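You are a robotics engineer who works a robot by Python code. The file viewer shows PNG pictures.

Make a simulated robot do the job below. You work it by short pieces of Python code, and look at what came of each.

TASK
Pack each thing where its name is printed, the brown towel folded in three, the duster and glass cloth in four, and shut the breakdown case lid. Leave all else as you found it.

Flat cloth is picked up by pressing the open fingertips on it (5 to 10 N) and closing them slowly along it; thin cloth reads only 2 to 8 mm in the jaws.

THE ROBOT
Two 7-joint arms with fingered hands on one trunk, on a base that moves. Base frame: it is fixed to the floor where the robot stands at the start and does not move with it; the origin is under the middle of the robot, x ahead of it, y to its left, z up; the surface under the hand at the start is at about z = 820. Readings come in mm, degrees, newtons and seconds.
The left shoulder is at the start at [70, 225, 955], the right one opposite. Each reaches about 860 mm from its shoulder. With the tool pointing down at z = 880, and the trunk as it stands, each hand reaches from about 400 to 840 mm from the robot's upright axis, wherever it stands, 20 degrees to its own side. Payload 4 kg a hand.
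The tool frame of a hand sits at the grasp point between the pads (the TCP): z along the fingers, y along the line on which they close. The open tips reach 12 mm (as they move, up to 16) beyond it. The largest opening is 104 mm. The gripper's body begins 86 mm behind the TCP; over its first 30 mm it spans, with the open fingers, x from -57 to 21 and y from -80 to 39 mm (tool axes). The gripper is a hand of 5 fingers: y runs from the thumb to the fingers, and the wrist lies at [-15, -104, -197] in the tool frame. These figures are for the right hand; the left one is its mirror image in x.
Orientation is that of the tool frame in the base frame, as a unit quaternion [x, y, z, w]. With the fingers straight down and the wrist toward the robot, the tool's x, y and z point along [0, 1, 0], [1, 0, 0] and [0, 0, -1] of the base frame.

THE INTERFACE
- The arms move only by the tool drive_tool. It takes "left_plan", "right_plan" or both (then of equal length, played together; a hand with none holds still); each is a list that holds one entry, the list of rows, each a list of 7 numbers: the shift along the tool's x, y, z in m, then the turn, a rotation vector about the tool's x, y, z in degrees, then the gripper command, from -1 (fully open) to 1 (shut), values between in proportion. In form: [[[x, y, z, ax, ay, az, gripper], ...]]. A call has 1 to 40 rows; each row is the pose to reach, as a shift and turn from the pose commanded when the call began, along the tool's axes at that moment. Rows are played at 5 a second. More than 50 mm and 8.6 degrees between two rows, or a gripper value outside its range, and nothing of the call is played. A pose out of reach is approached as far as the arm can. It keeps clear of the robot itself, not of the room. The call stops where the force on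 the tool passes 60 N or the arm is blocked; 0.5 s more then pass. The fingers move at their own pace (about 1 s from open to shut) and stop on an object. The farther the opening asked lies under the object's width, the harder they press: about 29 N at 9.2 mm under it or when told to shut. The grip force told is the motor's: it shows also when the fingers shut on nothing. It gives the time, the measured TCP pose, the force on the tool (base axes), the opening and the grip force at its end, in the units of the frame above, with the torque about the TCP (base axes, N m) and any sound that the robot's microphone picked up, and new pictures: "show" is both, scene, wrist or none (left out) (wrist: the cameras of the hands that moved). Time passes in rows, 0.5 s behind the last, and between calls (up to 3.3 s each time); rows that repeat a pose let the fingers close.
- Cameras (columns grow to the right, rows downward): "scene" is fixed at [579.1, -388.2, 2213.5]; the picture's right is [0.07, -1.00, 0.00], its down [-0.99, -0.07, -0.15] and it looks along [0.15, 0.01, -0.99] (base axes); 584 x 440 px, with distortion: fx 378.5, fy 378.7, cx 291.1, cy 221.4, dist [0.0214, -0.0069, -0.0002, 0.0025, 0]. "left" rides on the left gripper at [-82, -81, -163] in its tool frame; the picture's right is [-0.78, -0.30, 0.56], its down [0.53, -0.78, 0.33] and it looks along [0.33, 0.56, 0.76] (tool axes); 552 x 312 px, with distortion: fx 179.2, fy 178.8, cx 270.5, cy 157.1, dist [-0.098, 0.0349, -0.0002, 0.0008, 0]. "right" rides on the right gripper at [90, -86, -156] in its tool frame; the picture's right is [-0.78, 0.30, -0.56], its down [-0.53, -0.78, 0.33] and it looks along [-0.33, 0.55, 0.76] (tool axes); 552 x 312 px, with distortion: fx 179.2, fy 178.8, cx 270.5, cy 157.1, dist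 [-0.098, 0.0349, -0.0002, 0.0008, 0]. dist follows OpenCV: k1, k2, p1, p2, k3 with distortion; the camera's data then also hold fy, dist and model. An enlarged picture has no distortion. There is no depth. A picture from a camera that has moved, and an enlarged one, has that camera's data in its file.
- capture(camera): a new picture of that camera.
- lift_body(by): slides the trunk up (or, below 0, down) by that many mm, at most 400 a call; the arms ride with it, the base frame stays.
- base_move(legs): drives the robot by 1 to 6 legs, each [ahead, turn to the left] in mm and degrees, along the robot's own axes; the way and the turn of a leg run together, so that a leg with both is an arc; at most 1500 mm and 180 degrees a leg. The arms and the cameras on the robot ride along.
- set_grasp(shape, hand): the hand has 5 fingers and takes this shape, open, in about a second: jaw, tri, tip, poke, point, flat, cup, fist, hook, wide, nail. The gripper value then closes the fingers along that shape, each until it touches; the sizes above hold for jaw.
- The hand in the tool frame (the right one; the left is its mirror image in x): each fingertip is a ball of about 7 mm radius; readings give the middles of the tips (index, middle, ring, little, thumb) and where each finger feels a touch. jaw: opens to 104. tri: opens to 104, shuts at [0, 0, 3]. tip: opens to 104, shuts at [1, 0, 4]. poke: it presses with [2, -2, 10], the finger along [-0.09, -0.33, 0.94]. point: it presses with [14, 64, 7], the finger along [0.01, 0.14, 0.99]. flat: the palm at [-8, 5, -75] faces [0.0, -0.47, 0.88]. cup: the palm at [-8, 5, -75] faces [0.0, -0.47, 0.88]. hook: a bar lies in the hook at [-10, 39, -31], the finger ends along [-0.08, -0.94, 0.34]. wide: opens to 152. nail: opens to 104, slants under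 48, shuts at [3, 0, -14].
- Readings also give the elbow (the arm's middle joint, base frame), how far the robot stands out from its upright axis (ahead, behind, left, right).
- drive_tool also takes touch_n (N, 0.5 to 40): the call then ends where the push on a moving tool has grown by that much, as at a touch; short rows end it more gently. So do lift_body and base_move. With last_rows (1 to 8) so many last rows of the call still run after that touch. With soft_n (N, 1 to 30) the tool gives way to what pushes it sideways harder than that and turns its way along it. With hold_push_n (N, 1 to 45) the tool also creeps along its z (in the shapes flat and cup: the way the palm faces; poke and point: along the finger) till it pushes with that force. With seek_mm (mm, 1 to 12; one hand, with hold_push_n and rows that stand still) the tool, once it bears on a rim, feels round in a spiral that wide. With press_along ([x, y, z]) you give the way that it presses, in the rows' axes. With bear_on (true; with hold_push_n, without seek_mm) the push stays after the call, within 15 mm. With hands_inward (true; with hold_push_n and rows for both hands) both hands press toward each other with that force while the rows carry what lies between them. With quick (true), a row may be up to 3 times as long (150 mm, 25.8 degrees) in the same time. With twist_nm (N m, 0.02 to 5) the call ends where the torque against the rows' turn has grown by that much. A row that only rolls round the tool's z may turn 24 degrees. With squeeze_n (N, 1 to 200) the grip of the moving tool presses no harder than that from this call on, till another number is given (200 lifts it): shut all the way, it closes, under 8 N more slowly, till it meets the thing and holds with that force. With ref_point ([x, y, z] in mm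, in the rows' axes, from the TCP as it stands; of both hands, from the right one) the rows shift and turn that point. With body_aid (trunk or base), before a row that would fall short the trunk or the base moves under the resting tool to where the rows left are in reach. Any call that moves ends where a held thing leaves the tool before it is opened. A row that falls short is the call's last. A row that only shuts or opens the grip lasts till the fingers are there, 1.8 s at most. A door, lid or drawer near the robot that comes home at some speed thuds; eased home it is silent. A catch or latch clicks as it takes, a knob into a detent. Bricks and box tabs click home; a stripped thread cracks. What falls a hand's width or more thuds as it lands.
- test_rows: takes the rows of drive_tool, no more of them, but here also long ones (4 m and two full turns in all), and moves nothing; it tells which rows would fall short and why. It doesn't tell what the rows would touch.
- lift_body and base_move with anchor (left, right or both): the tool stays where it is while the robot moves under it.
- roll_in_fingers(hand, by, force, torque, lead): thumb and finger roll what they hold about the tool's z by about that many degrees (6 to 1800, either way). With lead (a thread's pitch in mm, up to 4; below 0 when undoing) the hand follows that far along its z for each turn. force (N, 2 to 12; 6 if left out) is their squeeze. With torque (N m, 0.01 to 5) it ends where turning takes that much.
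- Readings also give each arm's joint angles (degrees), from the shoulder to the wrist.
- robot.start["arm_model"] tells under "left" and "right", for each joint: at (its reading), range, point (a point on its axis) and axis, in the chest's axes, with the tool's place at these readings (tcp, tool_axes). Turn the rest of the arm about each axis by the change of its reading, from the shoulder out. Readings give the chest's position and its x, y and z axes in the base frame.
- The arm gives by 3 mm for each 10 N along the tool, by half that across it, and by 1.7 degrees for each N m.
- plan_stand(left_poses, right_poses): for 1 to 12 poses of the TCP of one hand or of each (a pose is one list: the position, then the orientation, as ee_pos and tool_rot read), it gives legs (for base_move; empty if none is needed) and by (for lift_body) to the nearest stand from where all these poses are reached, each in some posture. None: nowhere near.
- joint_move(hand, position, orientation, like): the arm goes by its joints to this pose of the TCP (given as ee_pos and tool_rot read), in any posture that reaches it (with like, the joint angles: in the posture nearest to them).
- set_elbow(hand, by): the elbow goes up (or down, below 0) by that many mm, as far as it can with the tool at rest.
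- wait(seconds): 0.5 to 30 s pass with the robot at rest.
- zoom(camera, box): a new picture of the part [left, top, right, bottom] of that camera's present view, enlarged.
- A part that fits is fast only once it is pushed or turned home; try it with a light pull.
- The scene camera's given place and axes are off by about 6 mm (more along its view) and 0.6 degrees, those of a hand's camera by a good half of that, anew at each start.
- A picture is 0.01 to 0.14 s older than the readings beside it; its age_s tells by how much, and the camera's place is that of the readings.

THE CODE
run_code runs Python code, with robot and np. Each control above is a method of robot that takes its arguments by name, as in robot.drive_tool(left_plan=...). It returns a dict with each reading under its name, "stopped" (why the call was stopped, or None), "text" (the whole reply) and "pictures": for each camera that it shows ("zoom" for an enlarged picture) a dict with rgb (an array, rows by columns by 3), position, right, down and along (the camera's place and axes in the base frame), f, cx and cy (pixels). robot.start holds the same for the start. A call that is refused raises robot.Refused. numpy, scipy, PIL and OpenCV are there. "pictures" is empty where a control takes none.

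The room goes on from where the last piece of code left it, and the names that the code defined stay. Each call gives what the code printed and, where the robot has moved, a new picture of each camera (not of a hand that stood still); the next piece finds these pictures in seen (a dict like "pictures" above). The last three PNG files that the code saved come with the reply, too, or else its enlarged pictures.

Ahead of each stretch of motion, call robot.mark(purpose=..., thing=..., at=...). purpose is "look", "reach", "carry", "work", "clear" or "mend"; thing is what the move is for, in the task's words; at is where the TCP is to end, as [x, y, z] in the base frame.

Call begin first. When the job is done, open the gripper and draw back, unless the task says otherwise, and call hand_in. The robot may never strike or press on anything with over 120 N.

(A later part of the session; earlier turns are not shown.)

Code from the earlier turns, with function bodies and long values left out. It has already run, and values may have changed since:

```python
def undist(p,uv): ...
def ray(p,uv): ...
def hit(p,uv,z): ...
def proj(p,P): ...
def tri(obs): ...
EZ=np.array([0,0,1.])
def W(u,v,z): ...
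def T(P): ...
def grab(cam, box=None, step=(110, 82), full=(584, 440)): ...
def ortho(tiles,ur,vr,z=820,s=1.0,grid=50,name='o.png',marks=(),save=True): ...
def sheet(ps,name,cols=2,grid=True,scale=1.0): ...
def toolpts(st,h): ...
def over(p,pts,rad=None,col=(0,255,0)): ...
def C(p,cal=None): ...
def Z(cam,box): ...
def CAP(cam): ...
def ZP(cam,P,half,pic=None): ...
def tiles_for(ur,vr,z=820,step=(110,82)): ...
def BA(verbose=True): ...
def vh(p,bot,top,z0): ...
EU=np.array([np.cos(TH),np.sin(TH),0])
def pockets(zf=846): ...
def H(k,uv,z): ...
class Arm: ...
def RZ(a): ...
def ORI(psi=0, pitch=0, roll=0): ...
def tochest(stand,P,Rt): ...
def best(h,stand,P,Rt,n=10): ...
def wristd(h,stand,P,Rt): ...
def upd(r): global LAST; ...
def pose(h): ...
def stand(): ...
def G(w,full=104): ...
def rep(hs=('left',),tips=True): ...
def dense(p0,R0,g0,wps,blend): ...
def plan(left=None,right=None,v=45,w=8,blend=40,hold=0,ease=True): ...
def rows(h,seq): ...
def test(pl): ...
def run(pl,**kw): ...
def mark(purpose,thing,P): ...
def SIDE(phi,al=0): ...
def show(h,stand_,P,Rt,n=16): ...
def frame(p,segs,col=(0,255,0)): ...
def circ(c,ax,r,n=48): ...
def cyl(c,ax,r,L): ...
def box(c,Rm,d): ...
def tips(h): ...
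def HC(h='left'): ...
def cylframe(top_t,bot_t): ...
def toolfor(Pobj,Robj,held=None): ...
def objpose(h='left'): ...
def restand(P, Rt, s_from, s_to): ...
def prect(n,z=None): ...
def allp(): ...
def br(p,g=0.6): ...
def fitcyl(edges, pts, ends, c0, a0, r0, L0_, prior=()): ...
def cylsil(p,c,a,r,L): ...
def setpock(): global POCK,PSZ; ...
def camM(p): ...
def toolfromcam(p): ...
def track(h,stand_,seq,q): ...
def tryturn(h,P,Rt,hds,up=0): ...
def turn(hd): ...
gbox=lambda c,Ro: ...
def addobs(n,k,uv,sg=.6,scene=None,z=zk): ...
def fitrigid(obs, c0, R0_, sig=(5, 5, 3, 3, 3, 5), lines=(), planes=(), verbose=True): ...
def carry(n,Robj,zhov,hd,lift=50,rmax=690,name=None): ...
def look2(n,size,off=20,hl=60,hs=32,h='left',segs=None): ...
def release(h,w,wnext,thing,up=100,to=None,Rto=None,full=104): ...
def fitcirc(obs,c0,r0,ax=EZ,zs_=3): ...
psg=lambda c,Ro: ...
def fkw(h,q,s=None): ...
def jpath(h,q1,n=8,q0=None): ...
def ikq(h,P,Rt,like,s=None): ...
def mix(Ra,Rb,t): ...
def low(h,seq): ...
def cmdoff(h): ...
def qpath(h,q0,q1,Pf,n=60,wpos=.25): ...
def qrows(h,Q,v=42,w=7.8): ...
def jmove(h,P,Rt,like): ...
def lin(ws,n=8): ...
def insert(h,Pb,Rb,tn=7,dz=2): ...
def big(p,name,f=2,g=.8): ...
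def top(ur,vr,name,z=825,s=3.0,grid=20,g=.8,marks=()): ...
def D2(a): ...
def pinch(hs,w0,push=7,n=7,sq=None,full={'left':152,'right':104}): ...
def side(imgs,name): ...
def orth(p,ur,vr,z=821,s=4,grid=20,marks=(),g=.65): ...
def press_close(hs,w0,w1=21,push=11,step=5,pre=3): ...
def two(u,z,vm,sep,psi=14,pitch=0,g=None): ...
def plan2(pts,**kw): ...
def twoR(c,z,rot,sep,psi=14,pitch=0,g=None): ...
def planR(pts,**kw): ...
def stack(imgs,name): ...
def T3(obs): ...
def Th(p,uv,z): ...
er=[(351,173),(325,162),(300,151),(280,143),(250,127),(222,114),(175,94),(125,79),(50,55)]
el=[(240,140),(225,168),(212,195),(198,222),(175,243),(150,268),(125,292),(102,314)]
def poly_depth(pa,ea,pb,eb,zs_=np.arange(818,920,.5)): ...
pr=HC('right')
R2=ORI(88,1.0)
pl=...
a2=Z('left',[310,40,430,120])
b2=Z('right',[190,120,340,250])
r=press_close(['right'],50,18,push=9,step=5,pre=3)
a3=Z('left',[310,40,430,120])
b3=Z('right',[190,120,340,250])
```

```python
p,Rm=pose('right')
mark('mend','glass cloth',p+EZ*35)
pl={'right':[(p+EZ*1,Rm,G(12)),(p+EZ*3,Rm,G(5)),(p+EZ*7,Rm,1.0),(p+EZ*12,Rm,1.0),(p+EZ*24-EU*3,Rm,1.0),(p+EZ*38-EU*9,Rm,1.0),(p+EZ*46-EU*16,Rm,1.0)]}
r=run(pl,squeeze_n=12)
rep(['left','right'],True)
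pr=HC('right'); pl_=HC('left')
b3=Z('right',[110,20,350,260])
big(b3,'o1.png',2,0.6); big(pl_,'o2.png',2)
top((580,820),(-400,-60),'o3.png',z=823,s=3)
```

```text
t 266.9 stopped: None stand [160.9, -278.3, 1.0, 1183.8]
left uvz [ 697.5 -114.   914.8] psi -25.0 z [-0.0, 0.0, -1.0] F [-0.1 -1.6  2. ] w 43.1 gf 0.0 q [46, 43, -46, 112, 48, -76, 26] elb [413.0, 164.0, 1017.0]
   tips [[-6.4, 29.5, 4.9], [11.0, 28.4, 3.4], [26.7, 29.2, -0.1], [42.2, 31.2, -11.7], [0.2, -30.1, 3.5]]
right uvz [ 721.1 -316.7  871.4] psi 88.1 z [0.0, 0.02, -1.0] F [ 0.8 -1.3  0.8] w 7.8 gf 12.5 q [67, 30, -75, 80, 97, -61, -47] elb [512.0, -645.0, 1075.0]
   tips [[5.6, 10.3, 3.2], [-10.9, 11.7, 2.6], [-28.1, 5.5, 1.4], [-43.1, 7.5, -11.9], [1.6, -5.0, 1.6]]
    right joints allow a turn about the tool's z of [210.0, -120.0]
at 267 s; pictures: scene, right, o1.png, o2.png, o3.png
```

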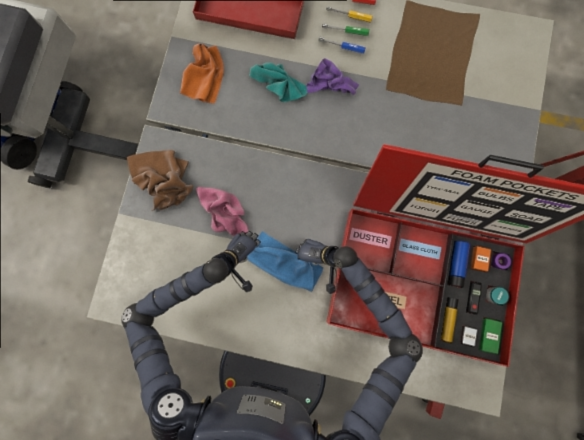

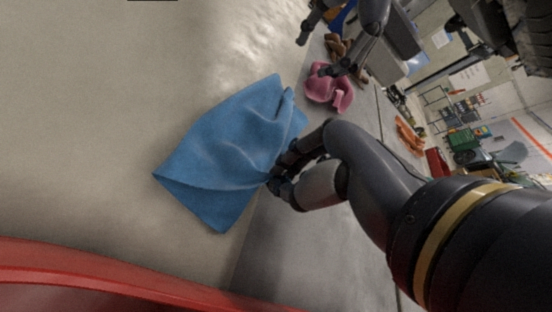

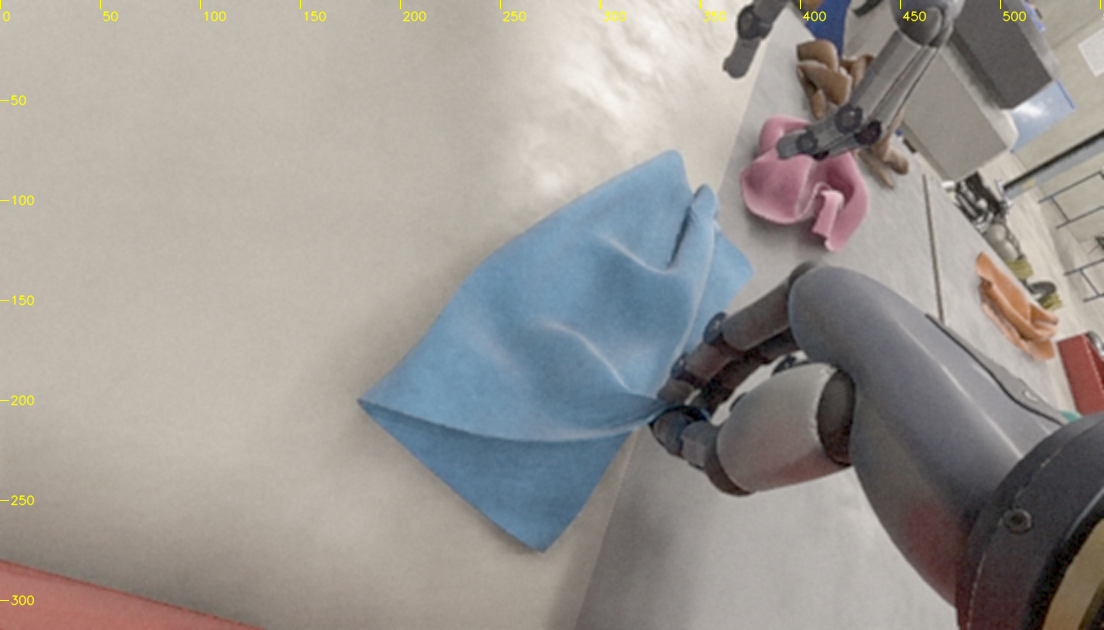

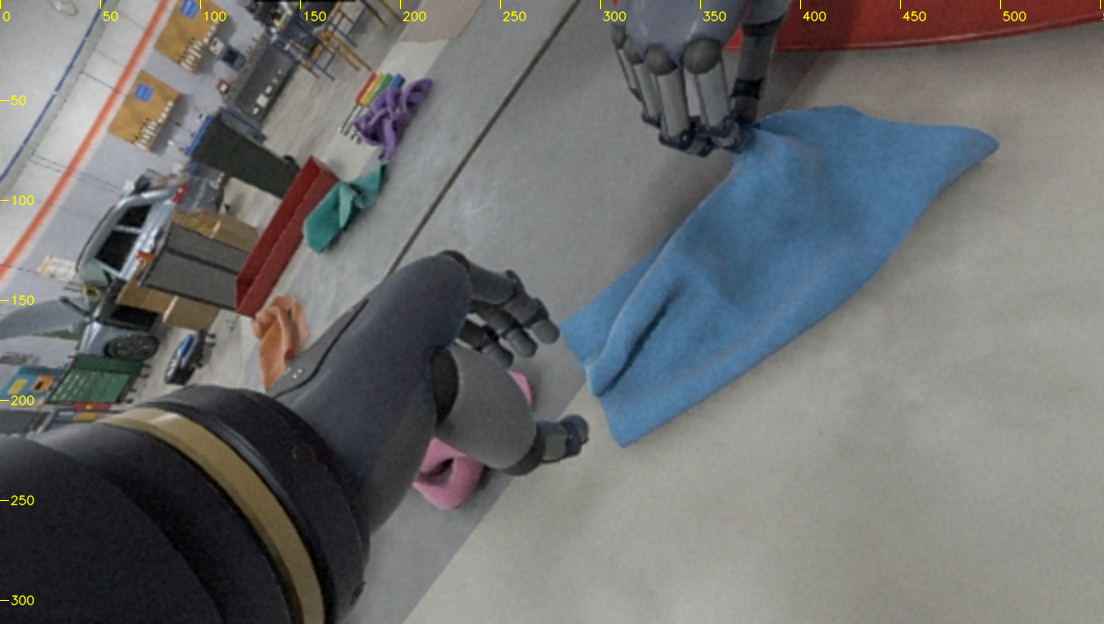

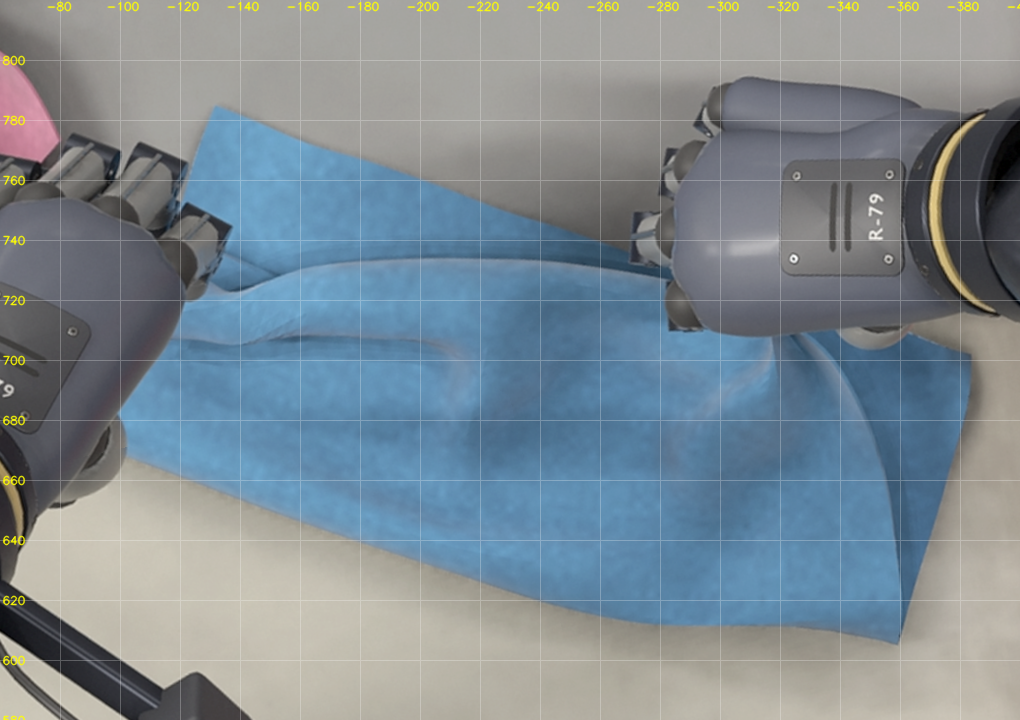

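```python
a=Z('left',[265,130,365,230]); b=Z('right',[255,60,325,150]); 
big(a,'o1.png',2,0.7); big(b,'o2.png',2,0.7)
top((640,800),(-240,-80),'o3.png',z=825,s=6)
```

```text
at 267 s; pictures: o1.png, o2.png, o3.png
```

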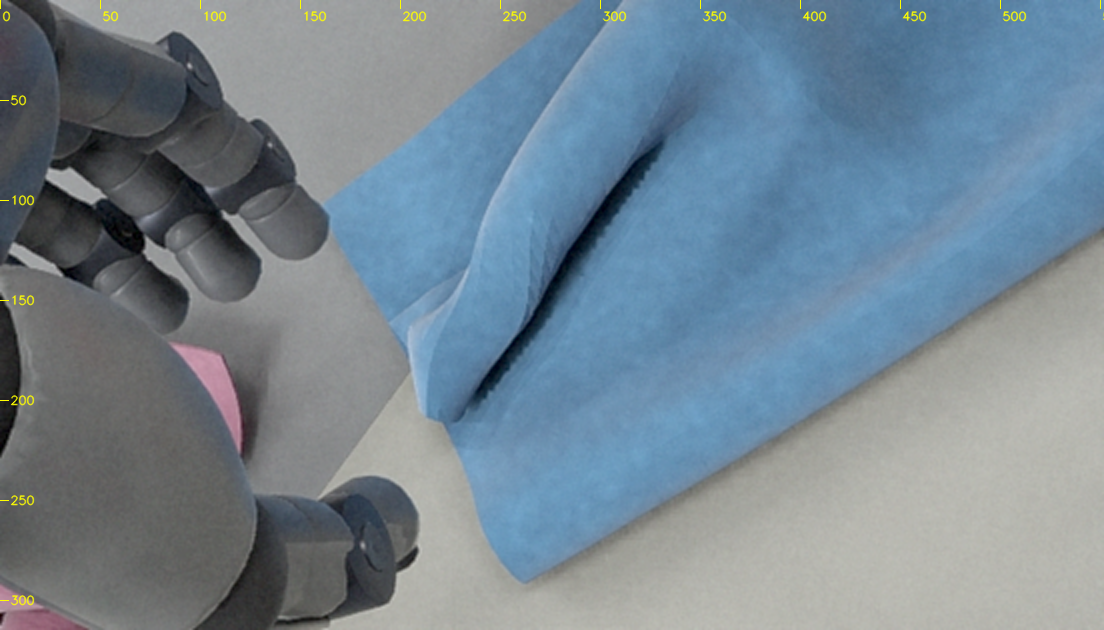

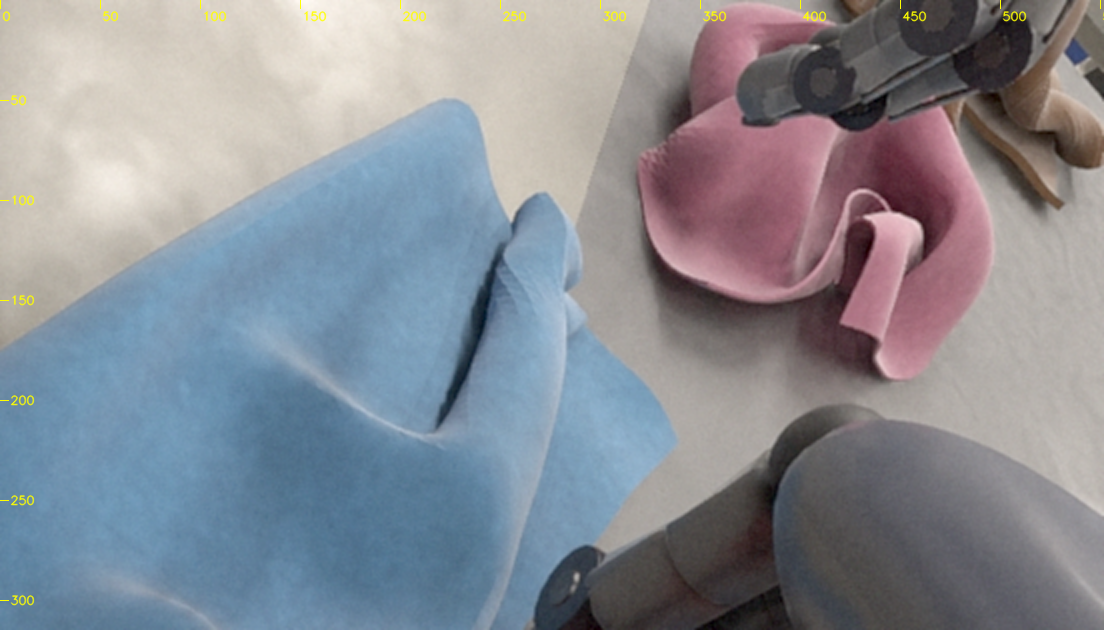

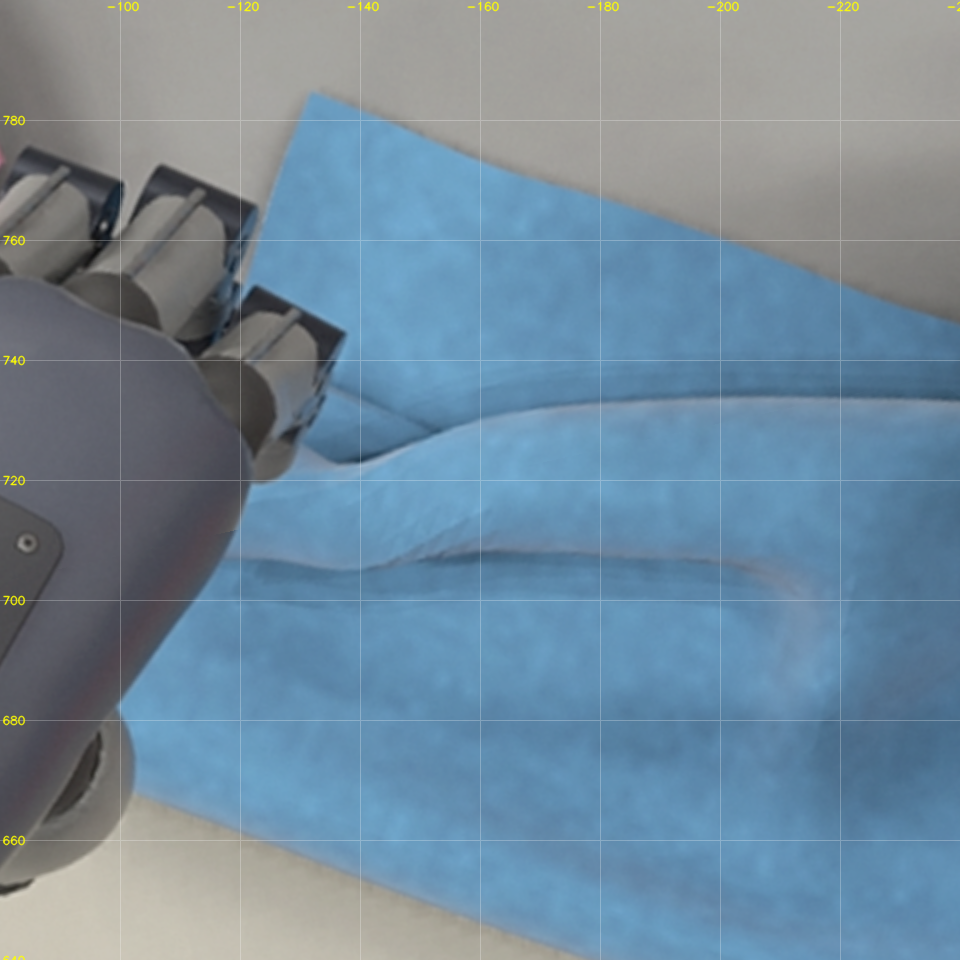

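```python
a=Z('left',[280,165,325,210]); b=Z('right',[272,72,305,105])
sc=ZP('scene',W(720,-130,830),30)
big(a,'o1.png',2,0.8); big(b,'o2.png',2,0.8)
print(a['rgb'].shape,b['rgb'].shape)
```

```text
(315, 552, 3) (315, 552, 3)
at 267 s; pictures: o1.png, o2.png
```

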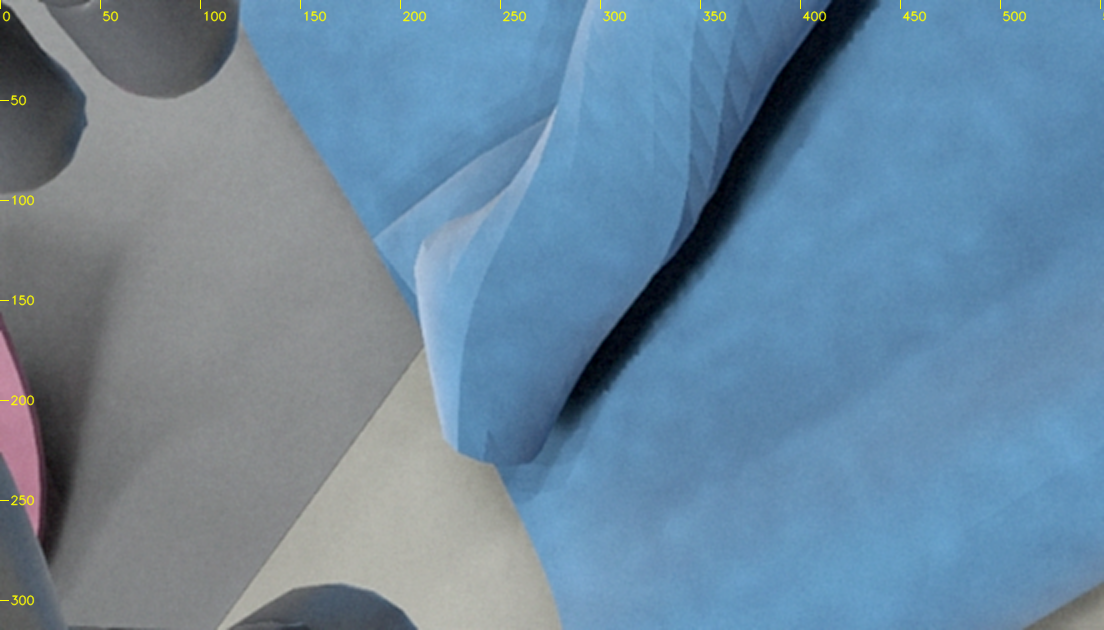

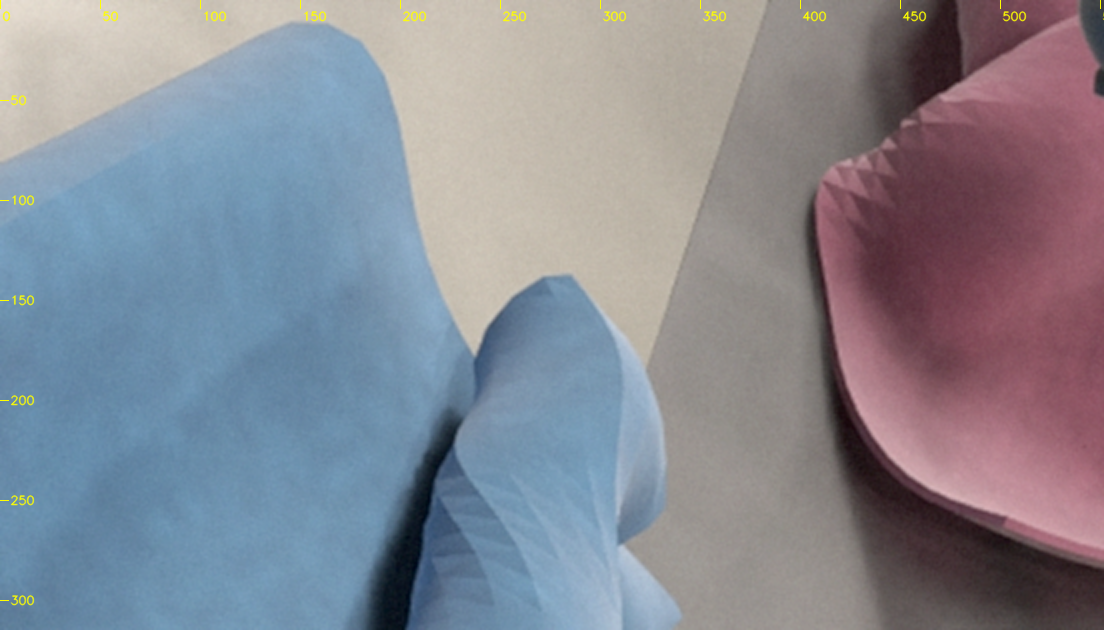

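```python
print(T3([(a,(229,225)),(b,(285,138))]), T3([(a,(212,125)),(b,(333,250))]))
RL=ORI(-8,0)
mark('mend','glass cloth',W(715,-126,838))
pl=plan(left=[(W(715,-126,875),RL,G(44,152)),(W(715,-126,838),RL,G(44,152))],v=[35,20],blend=15)
r=test(pl)
assert 'every row' in r['text']
run(pl,squeeze_n=12)
rep(['left'],True)
a=Z('left',[220,130,340,250]); b=Z('right',[255,50,335,130])
big(a,'o1.png',2,0.7); big(b,'o2.png',2,0.7)
```

```text
(array([ 708.7, -109. ,  841.8]), array([0.2, 0.2])) (array([ 728.4, -122.4,  838.1]), array([0.5, 0.5]))
6 rows: every row is in reach
left fingertips at the last pose, as now bent (base frame): [[711.0, -254.0, 834.0], [716.0, -238.0, 834.0], [721.0, -223.0, 838.0], [728.0, -209.0, 850.0], [657.0, -231.0, 835.0]]
t 268.7 stopped: None stand [160.9, -278.4, 1.0, 1185.3]
left uvz [ 715.4 -125.5  837.6] psi -8.4 z [-0.0, 0.0, -1.0] F [ 0.5 -1.8  2.1] w 43.1 gf 0.0 q [40, 36, -51, 106, 28, -75, 43] elb [410.0, 131.0, 980.0]
   tips [[-6.4, 29.5, 4.9], [11.0, 28.4, 3.4], [26.7, 29.2, -0.1], [42.2, 31.2, -11.7], [0.2, -30.1, 3.5]]
    left joints allow a turn about the tool's z of [200.0, -60.0]
at 269 s; pictures: scene, left, o1.png, o2.png
```

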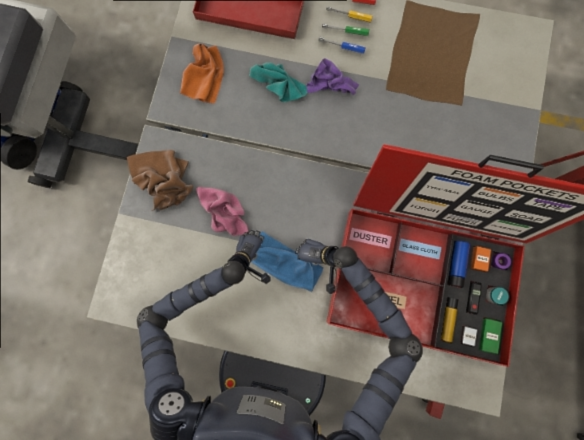

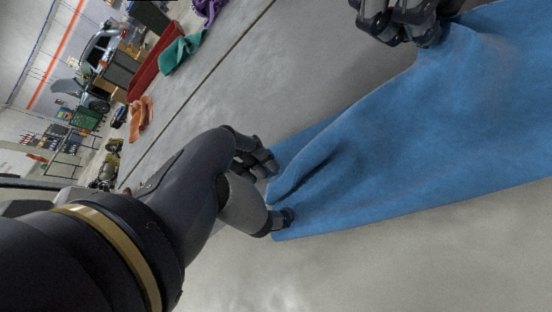

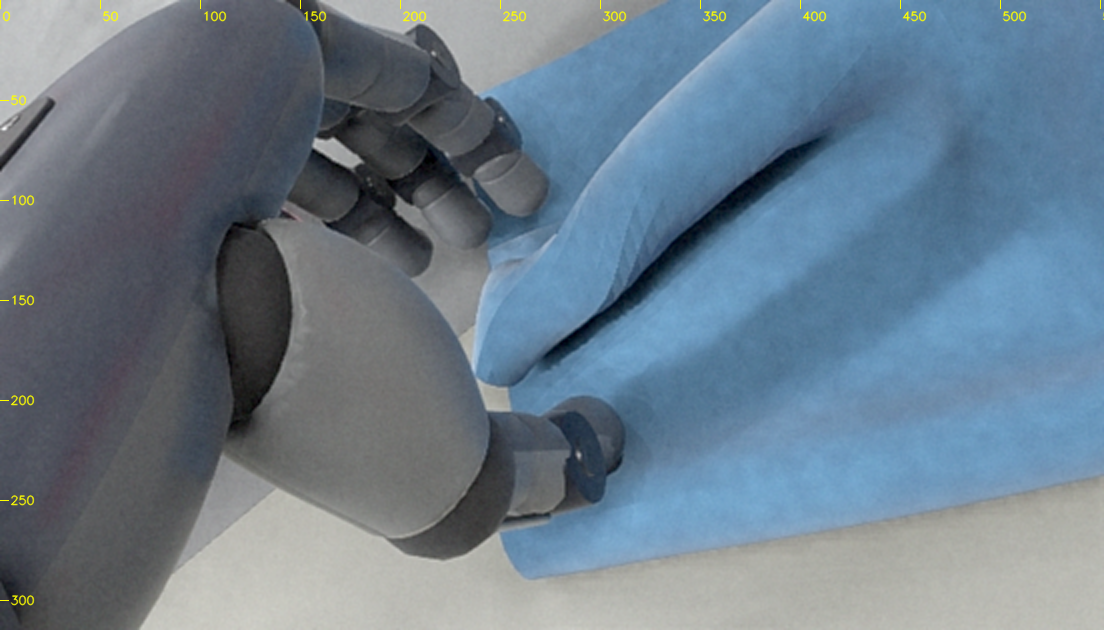

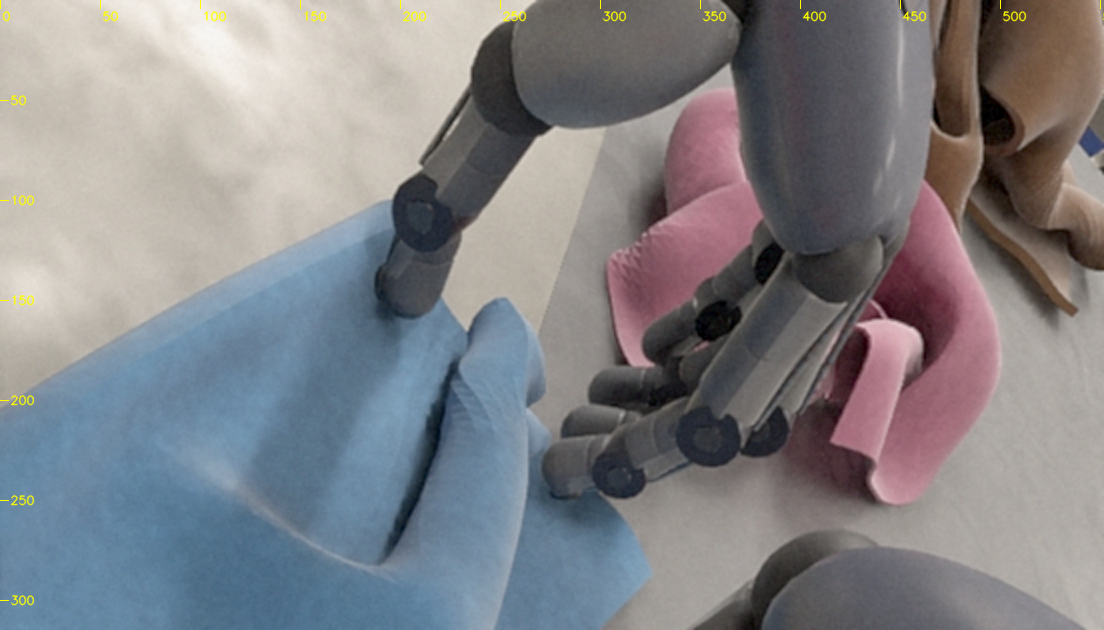

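```python
p,Rm=pose('left')
mark('mend','glass cloth',W(690,-120,880))
pl={'left':[(p+EZ*1.5,Rm,G(32,152)),(p+EZ*2,Rm,G(20,152)),(p+EZ*2,Rm,G(10,152)),(p+EZ*2,Rm,1.0),(p+EZ*2,Rm,1.0),(p+EZ*8,Rm,1.0),(p+EZ*22,Rm,1.0),(p+EZ*34,Rm,1.0)]}
r=run(pl,squeeze_n=12)
rep(['left','right'],True)
a=Z('left',[200,110,360,270]); b=Z('right',[200,30,350,170])
big(a,'o1.png',2,0.7); big(b,'o2.png',2,0.7)
top((580,820),(-400,-60),'o3.png',z=823,s=3)
```

```text
t 271.4 stopped: None stand [160.9, -278.4, 1.0, 1185.3]
left uvz [ 715.4 -125.4  872. ] psi -8.3 z [-0.0, 0.0, -1.0] F [ 1.6 -1.3 -0.3] w 0.0 gf 12.4 q [42, 36, -50, 108, 31, -80, 43] elb [419.0, 132.0, 990.0]
   tips [[-6.1, 4.5, 5.4], [11.7, 2.9, 3.7], [28.1, 0.2, -0.2], [41.4, 1.1, -11.7], [0.2, -7.9, 4.3]]
right uvz [ 720.9 -316.6  871.4] psi 88.1 z [0.0, 0.02, -1.0] F [ 1.1 -0.9  0.8] w 7.4 gf 12.3 q [67, 30, -75, 80, 97, -61, -47] elb [512.0, -645.0, 1076.0]
   tips [[5.6, 10.3, 3.2], [-10.9, 11.7, 2.6], [-28.2, 5.1, 0.6], [-43.1, 7.5, -11.9], [1.6, -5.0, 1.6]]
    left joints allow a turn about the tool's z of [200.0, -130.0]
at 272 s; pictures: scene, left, o1.png, o2.png, o3.png
```

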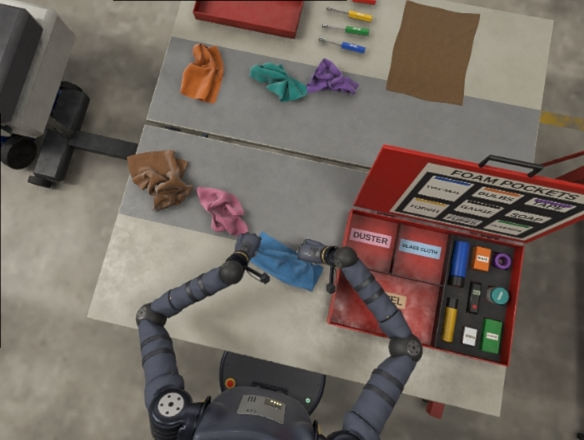

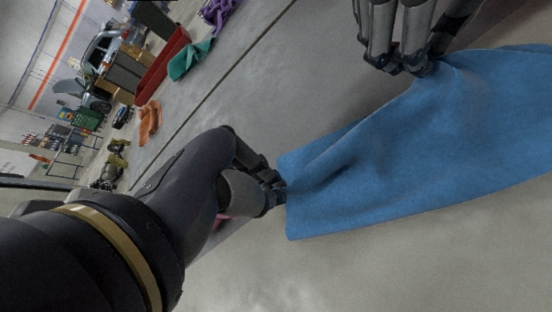

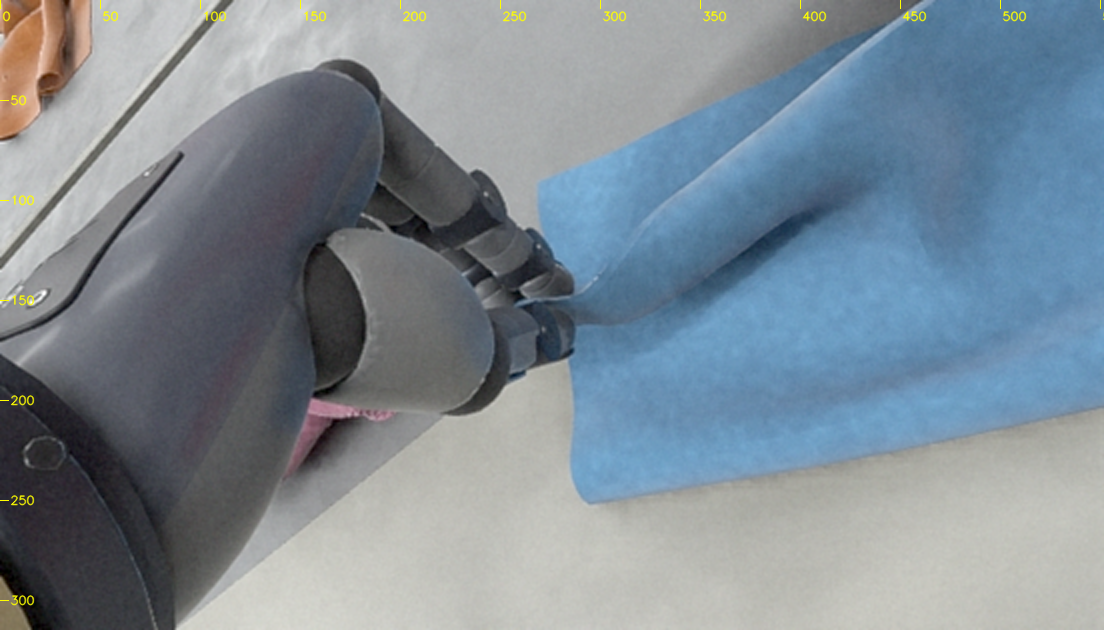

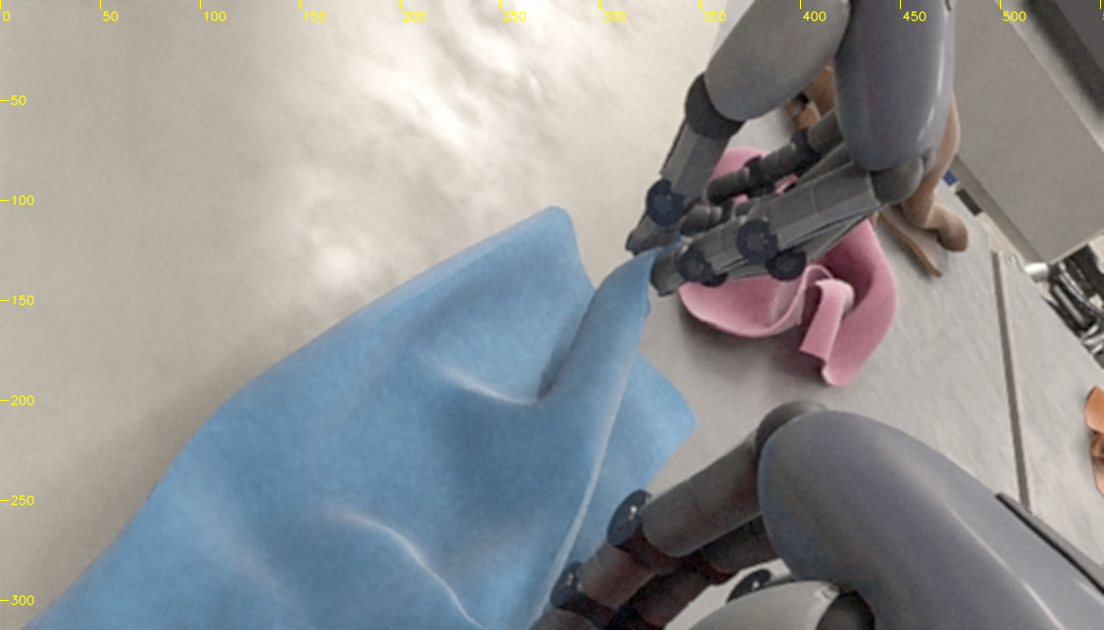

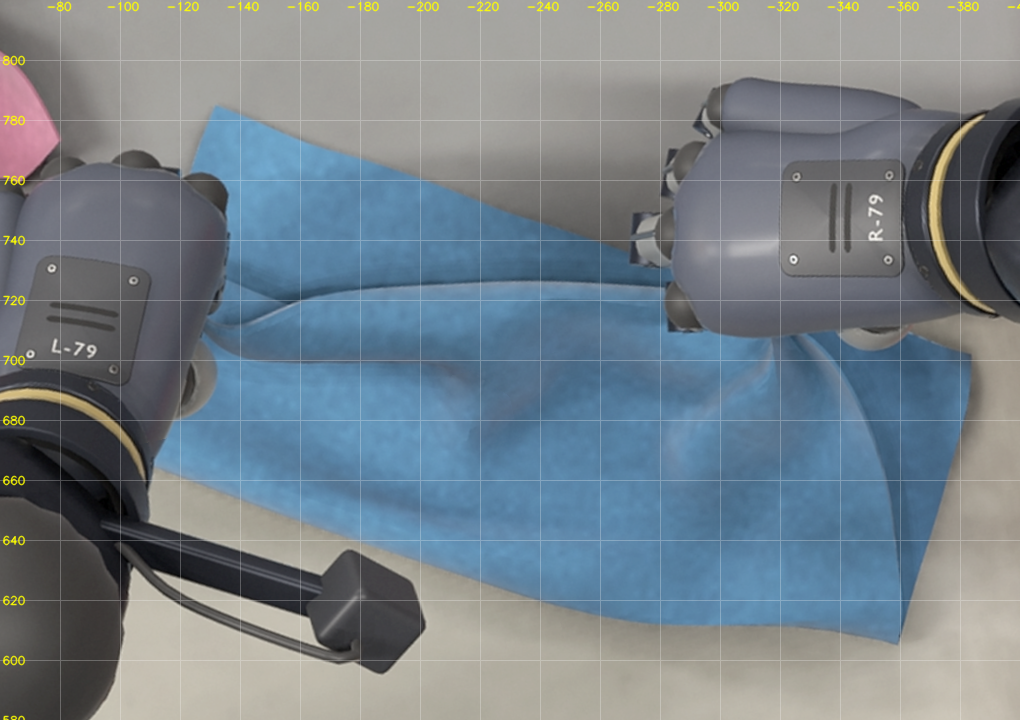

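```python
def twoF(M,rot,back,z,ol,orr,psl,psr,pl=0,prr=0):
    n=np.array([np.cos(np.radians(rot)),np.sin(np.radians(rot))]);e=np.array([-n[1],n[0]]);M=np.array(M,float)
    back=np.broadcast_to(back,2);z=np.broadcast_to(z,2)
    L=M-n*back[0]+e*ol;Rr=M-n*back[1]-e*orr
    return (W(L[0],L[1],z[0]),ORI(rot+psl,pl),None),(W(Rr[0],Rr[1],z[1]),ORI(rot+psr,prr),None)
def planF(ws,**kw): return plan(left=[a for a,b in ws],right=[b for a,b in ws],**kw)
M=(743,-257.5);rot=-18
ws=[twoF(M,rot,(85,55),(915,905),116,85,6,100),twoF(M,rot,150,928,114,102,0,90)]
mark('mend','glass cloth',ws[-1][1][0])
pl=planF(ws,v=25,blend=25)
r=test(pl)
assert 'every row' in r['text']
run(pl)
rep(['left','right'],True)
pr=HC('right'); pl_=HC('left')
big(pr,'o1.png',2,0.7); big(pl_,'o2.png',2,0.7)
top((540,820),(-420,-60),'o3.png',z=823,s=3)
```

```text
8 rows: every row is in reach
left fingertips at the last pose, as now bent (base frame): [[611.0, -211.0, 923.0], [618.0, -196.0, 924.0], [623.0, -179.0, 928.0], [631.0, -168.0, 940.0], [603.0, -200.0, 924.0]]
right fingertips at the last pose, as now bent (base frame): [[511.0, -385.0, 926.0], [526.0, -392.0, 926.0], [539.0, -405.0, 928.0], [553.0, -409.0, 941.0], [508.0, -401.0, 928.0]]
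t 273.7 stopped: None stand [160.8, -278.4, 1.0, 1184.0]
left uvz [ 634.6 -102.8  927.8] psi -17.6 z [0.01, -0.01, -1.0] F [ 0.6 -3.6  2.1] w 0.0 gf 12.3 q [40, 49, -44, 128, 43, -82, 40] elb [380.0, 191.0, 1021.0]
   tips [[-4.8, 3.9, 4.4], [11.0, 4.2, 3.5], [28.1, 0.2, -0.2], [41.4, 1.1, -11.7], [0.2, -7.9, 4.3]]
right uvz [ 568.6 -308.7  929. ] psi 72.1 z [-0.0, 0.0, -1.0] F [1.5 3.  0.6] w 7.1 gf 11.9 q [69, 44, -78, 124, 71, -59, 8] elb [475.0, -713.0, 1099.0]
   tips [[5.6, 10.6, 3.9], [-11.5, 9.9, 3.1], [-28.2, 5.1, 0.6], [-43.1, 7.5, -11.9], [1.6, -5.0, 1.6]]
    left joints allow a turn about the tool's z of [220.0, -110.0]
    right joints allow a turn about the tool's z of [140.0, -190.0]
at 274 s; pictures: scene, right, left, o1.png, o2.png, o3.png
```

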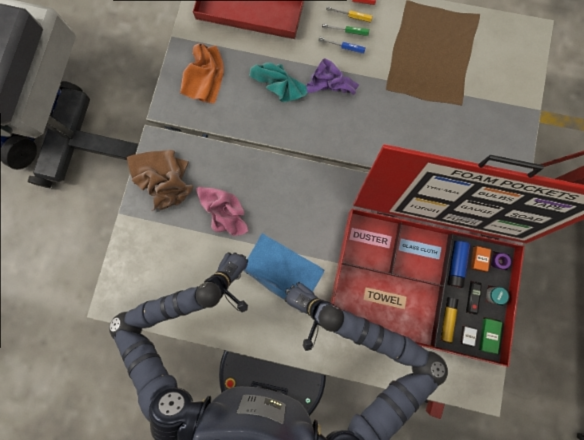

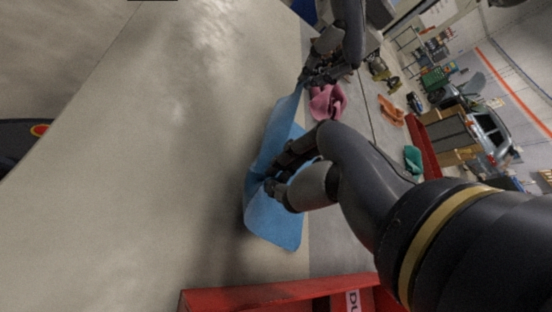

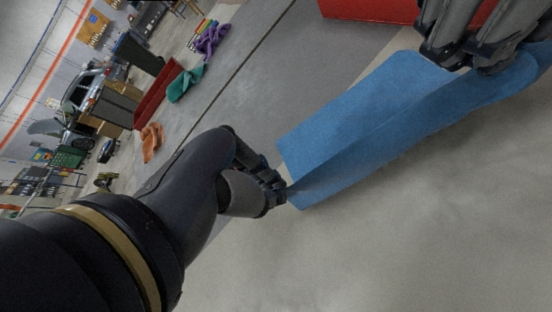

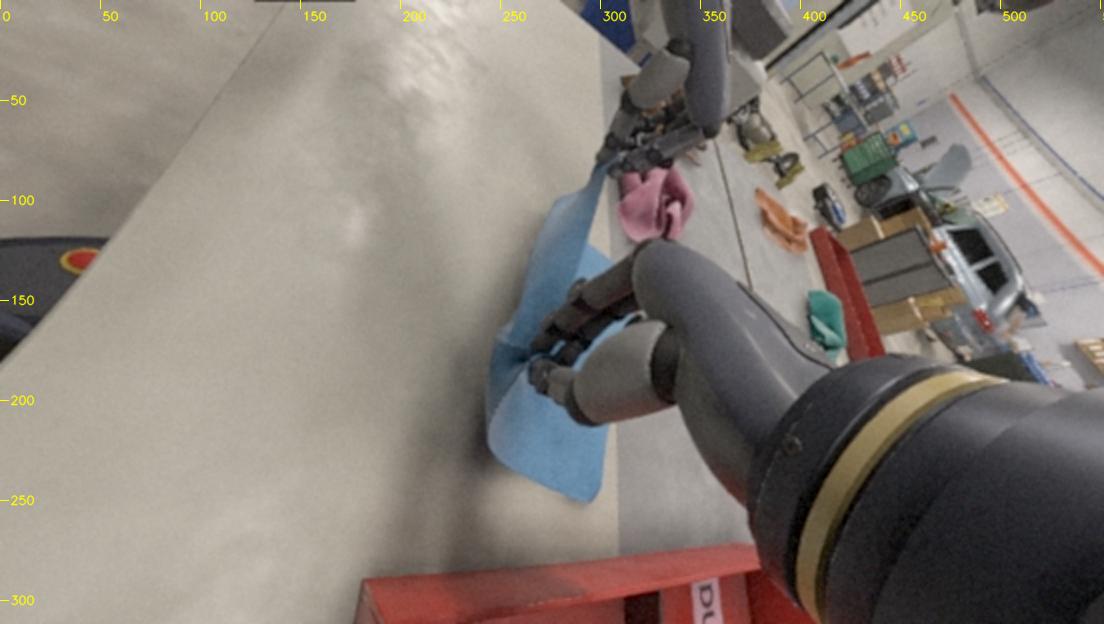

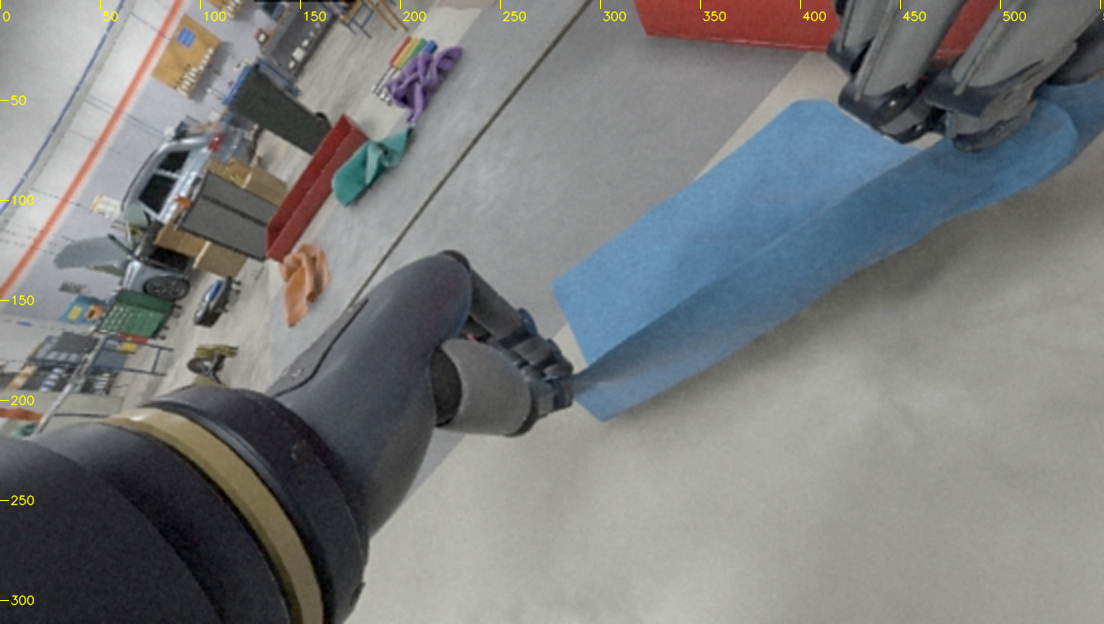

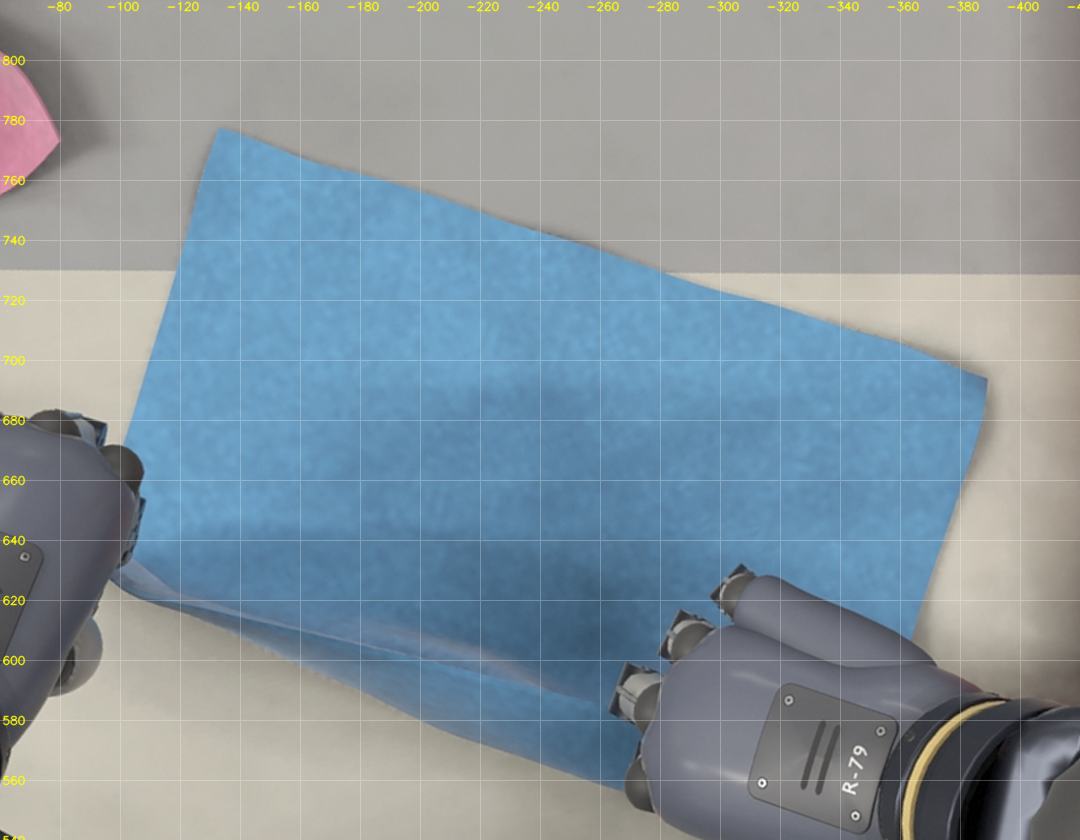

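```python
M=(735.5,-261);rot=-18
ws=[twoF(M,rot,(108,110),918,114,99,0,90,-3,0),twoF(M,rot,(62,66),885,114,99,0,90,-8,0),twoF(M,rot,(34,38),848,114,100,0,90,-12,0)]
mark('work','glass cloth',ws[-1][1][0])
pl=planF(ws,v=22,blend=25)
r=test(pl)
assert 'every row' in r['text']
run(pl)
rep(['left','right'],True)
pr=HC('right'); pl_=HC('left')
a=Z('left',[200,110,360,270]); b=Z('right',[150,100,330,260])
big(a,'o1.png',2,0.7); big(b,'o2.png',2,0.7)
top((540,820),(-420,-60),'o3.png',z=823,s=3)
```

```text
8 rows: every row is in reach
left fingertips at the last pose, as now bent (base frame): [[706.0, -266.0, 842.0], [713.0, -251.0, 843.0], [719.0, -235.0, 848.0], [729.0, -225.0, 859.0], [698.0, -255.0, 846.0]]
right fingertips at the last pose, as now bent (base frame): [[604.0, -436.0, 844.0], [619.0, -444.0, 845.0], [632.0, -456.0, 847.0], [646.0, -461.0, 860.0], [601.0, -452.0, 847.0]]
t 276.2 stopped: None stand [160.8, -278.4, 1.0, 1185.3]
left uvz [ 738.6 -142.2  847.3] psi -18.2 z [-0.2, 0.06, -0.98] F [-0.3 -2.   1. ] w 0.0 gf 11.9 q [50, 29, -53, 91, 44, -81, 27] elb [459.0, 97.0, 1004.0]
   tips [[-4.8, 3.9, 4.4], [11.0, 4.2, 3.5], [28.1, 0.2, -0.2], [41.4, 1.1, -11.7], [0.2, -7.9, 4.3]]
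right uvz [ 668.8 -344.3  848.5] psi 72.2 z [0.0, 0.0, -1.0] F [1.  1.6 1.4] w 6.8 gf 12.0 q [64, 42, -80, 100, 80, -50, -18] elb [474.0, -702.0, 1074.0]
   tips [[5.6, 9.8, 3.7], [-10.9, 11.2, 3.0], [-28.2, 5.1, 0.6], [-43.1, 7.5, -11.9], [1.6, -5.0, 1.6]]
    left joints allow a turn about the tool's z of [100.0, -130.0]
    right joints allow a turn about the tool's z of [170.0, -160.0]
at 276 s; pictures: scene, right, left, o1.png, o2.png, o3.png
```

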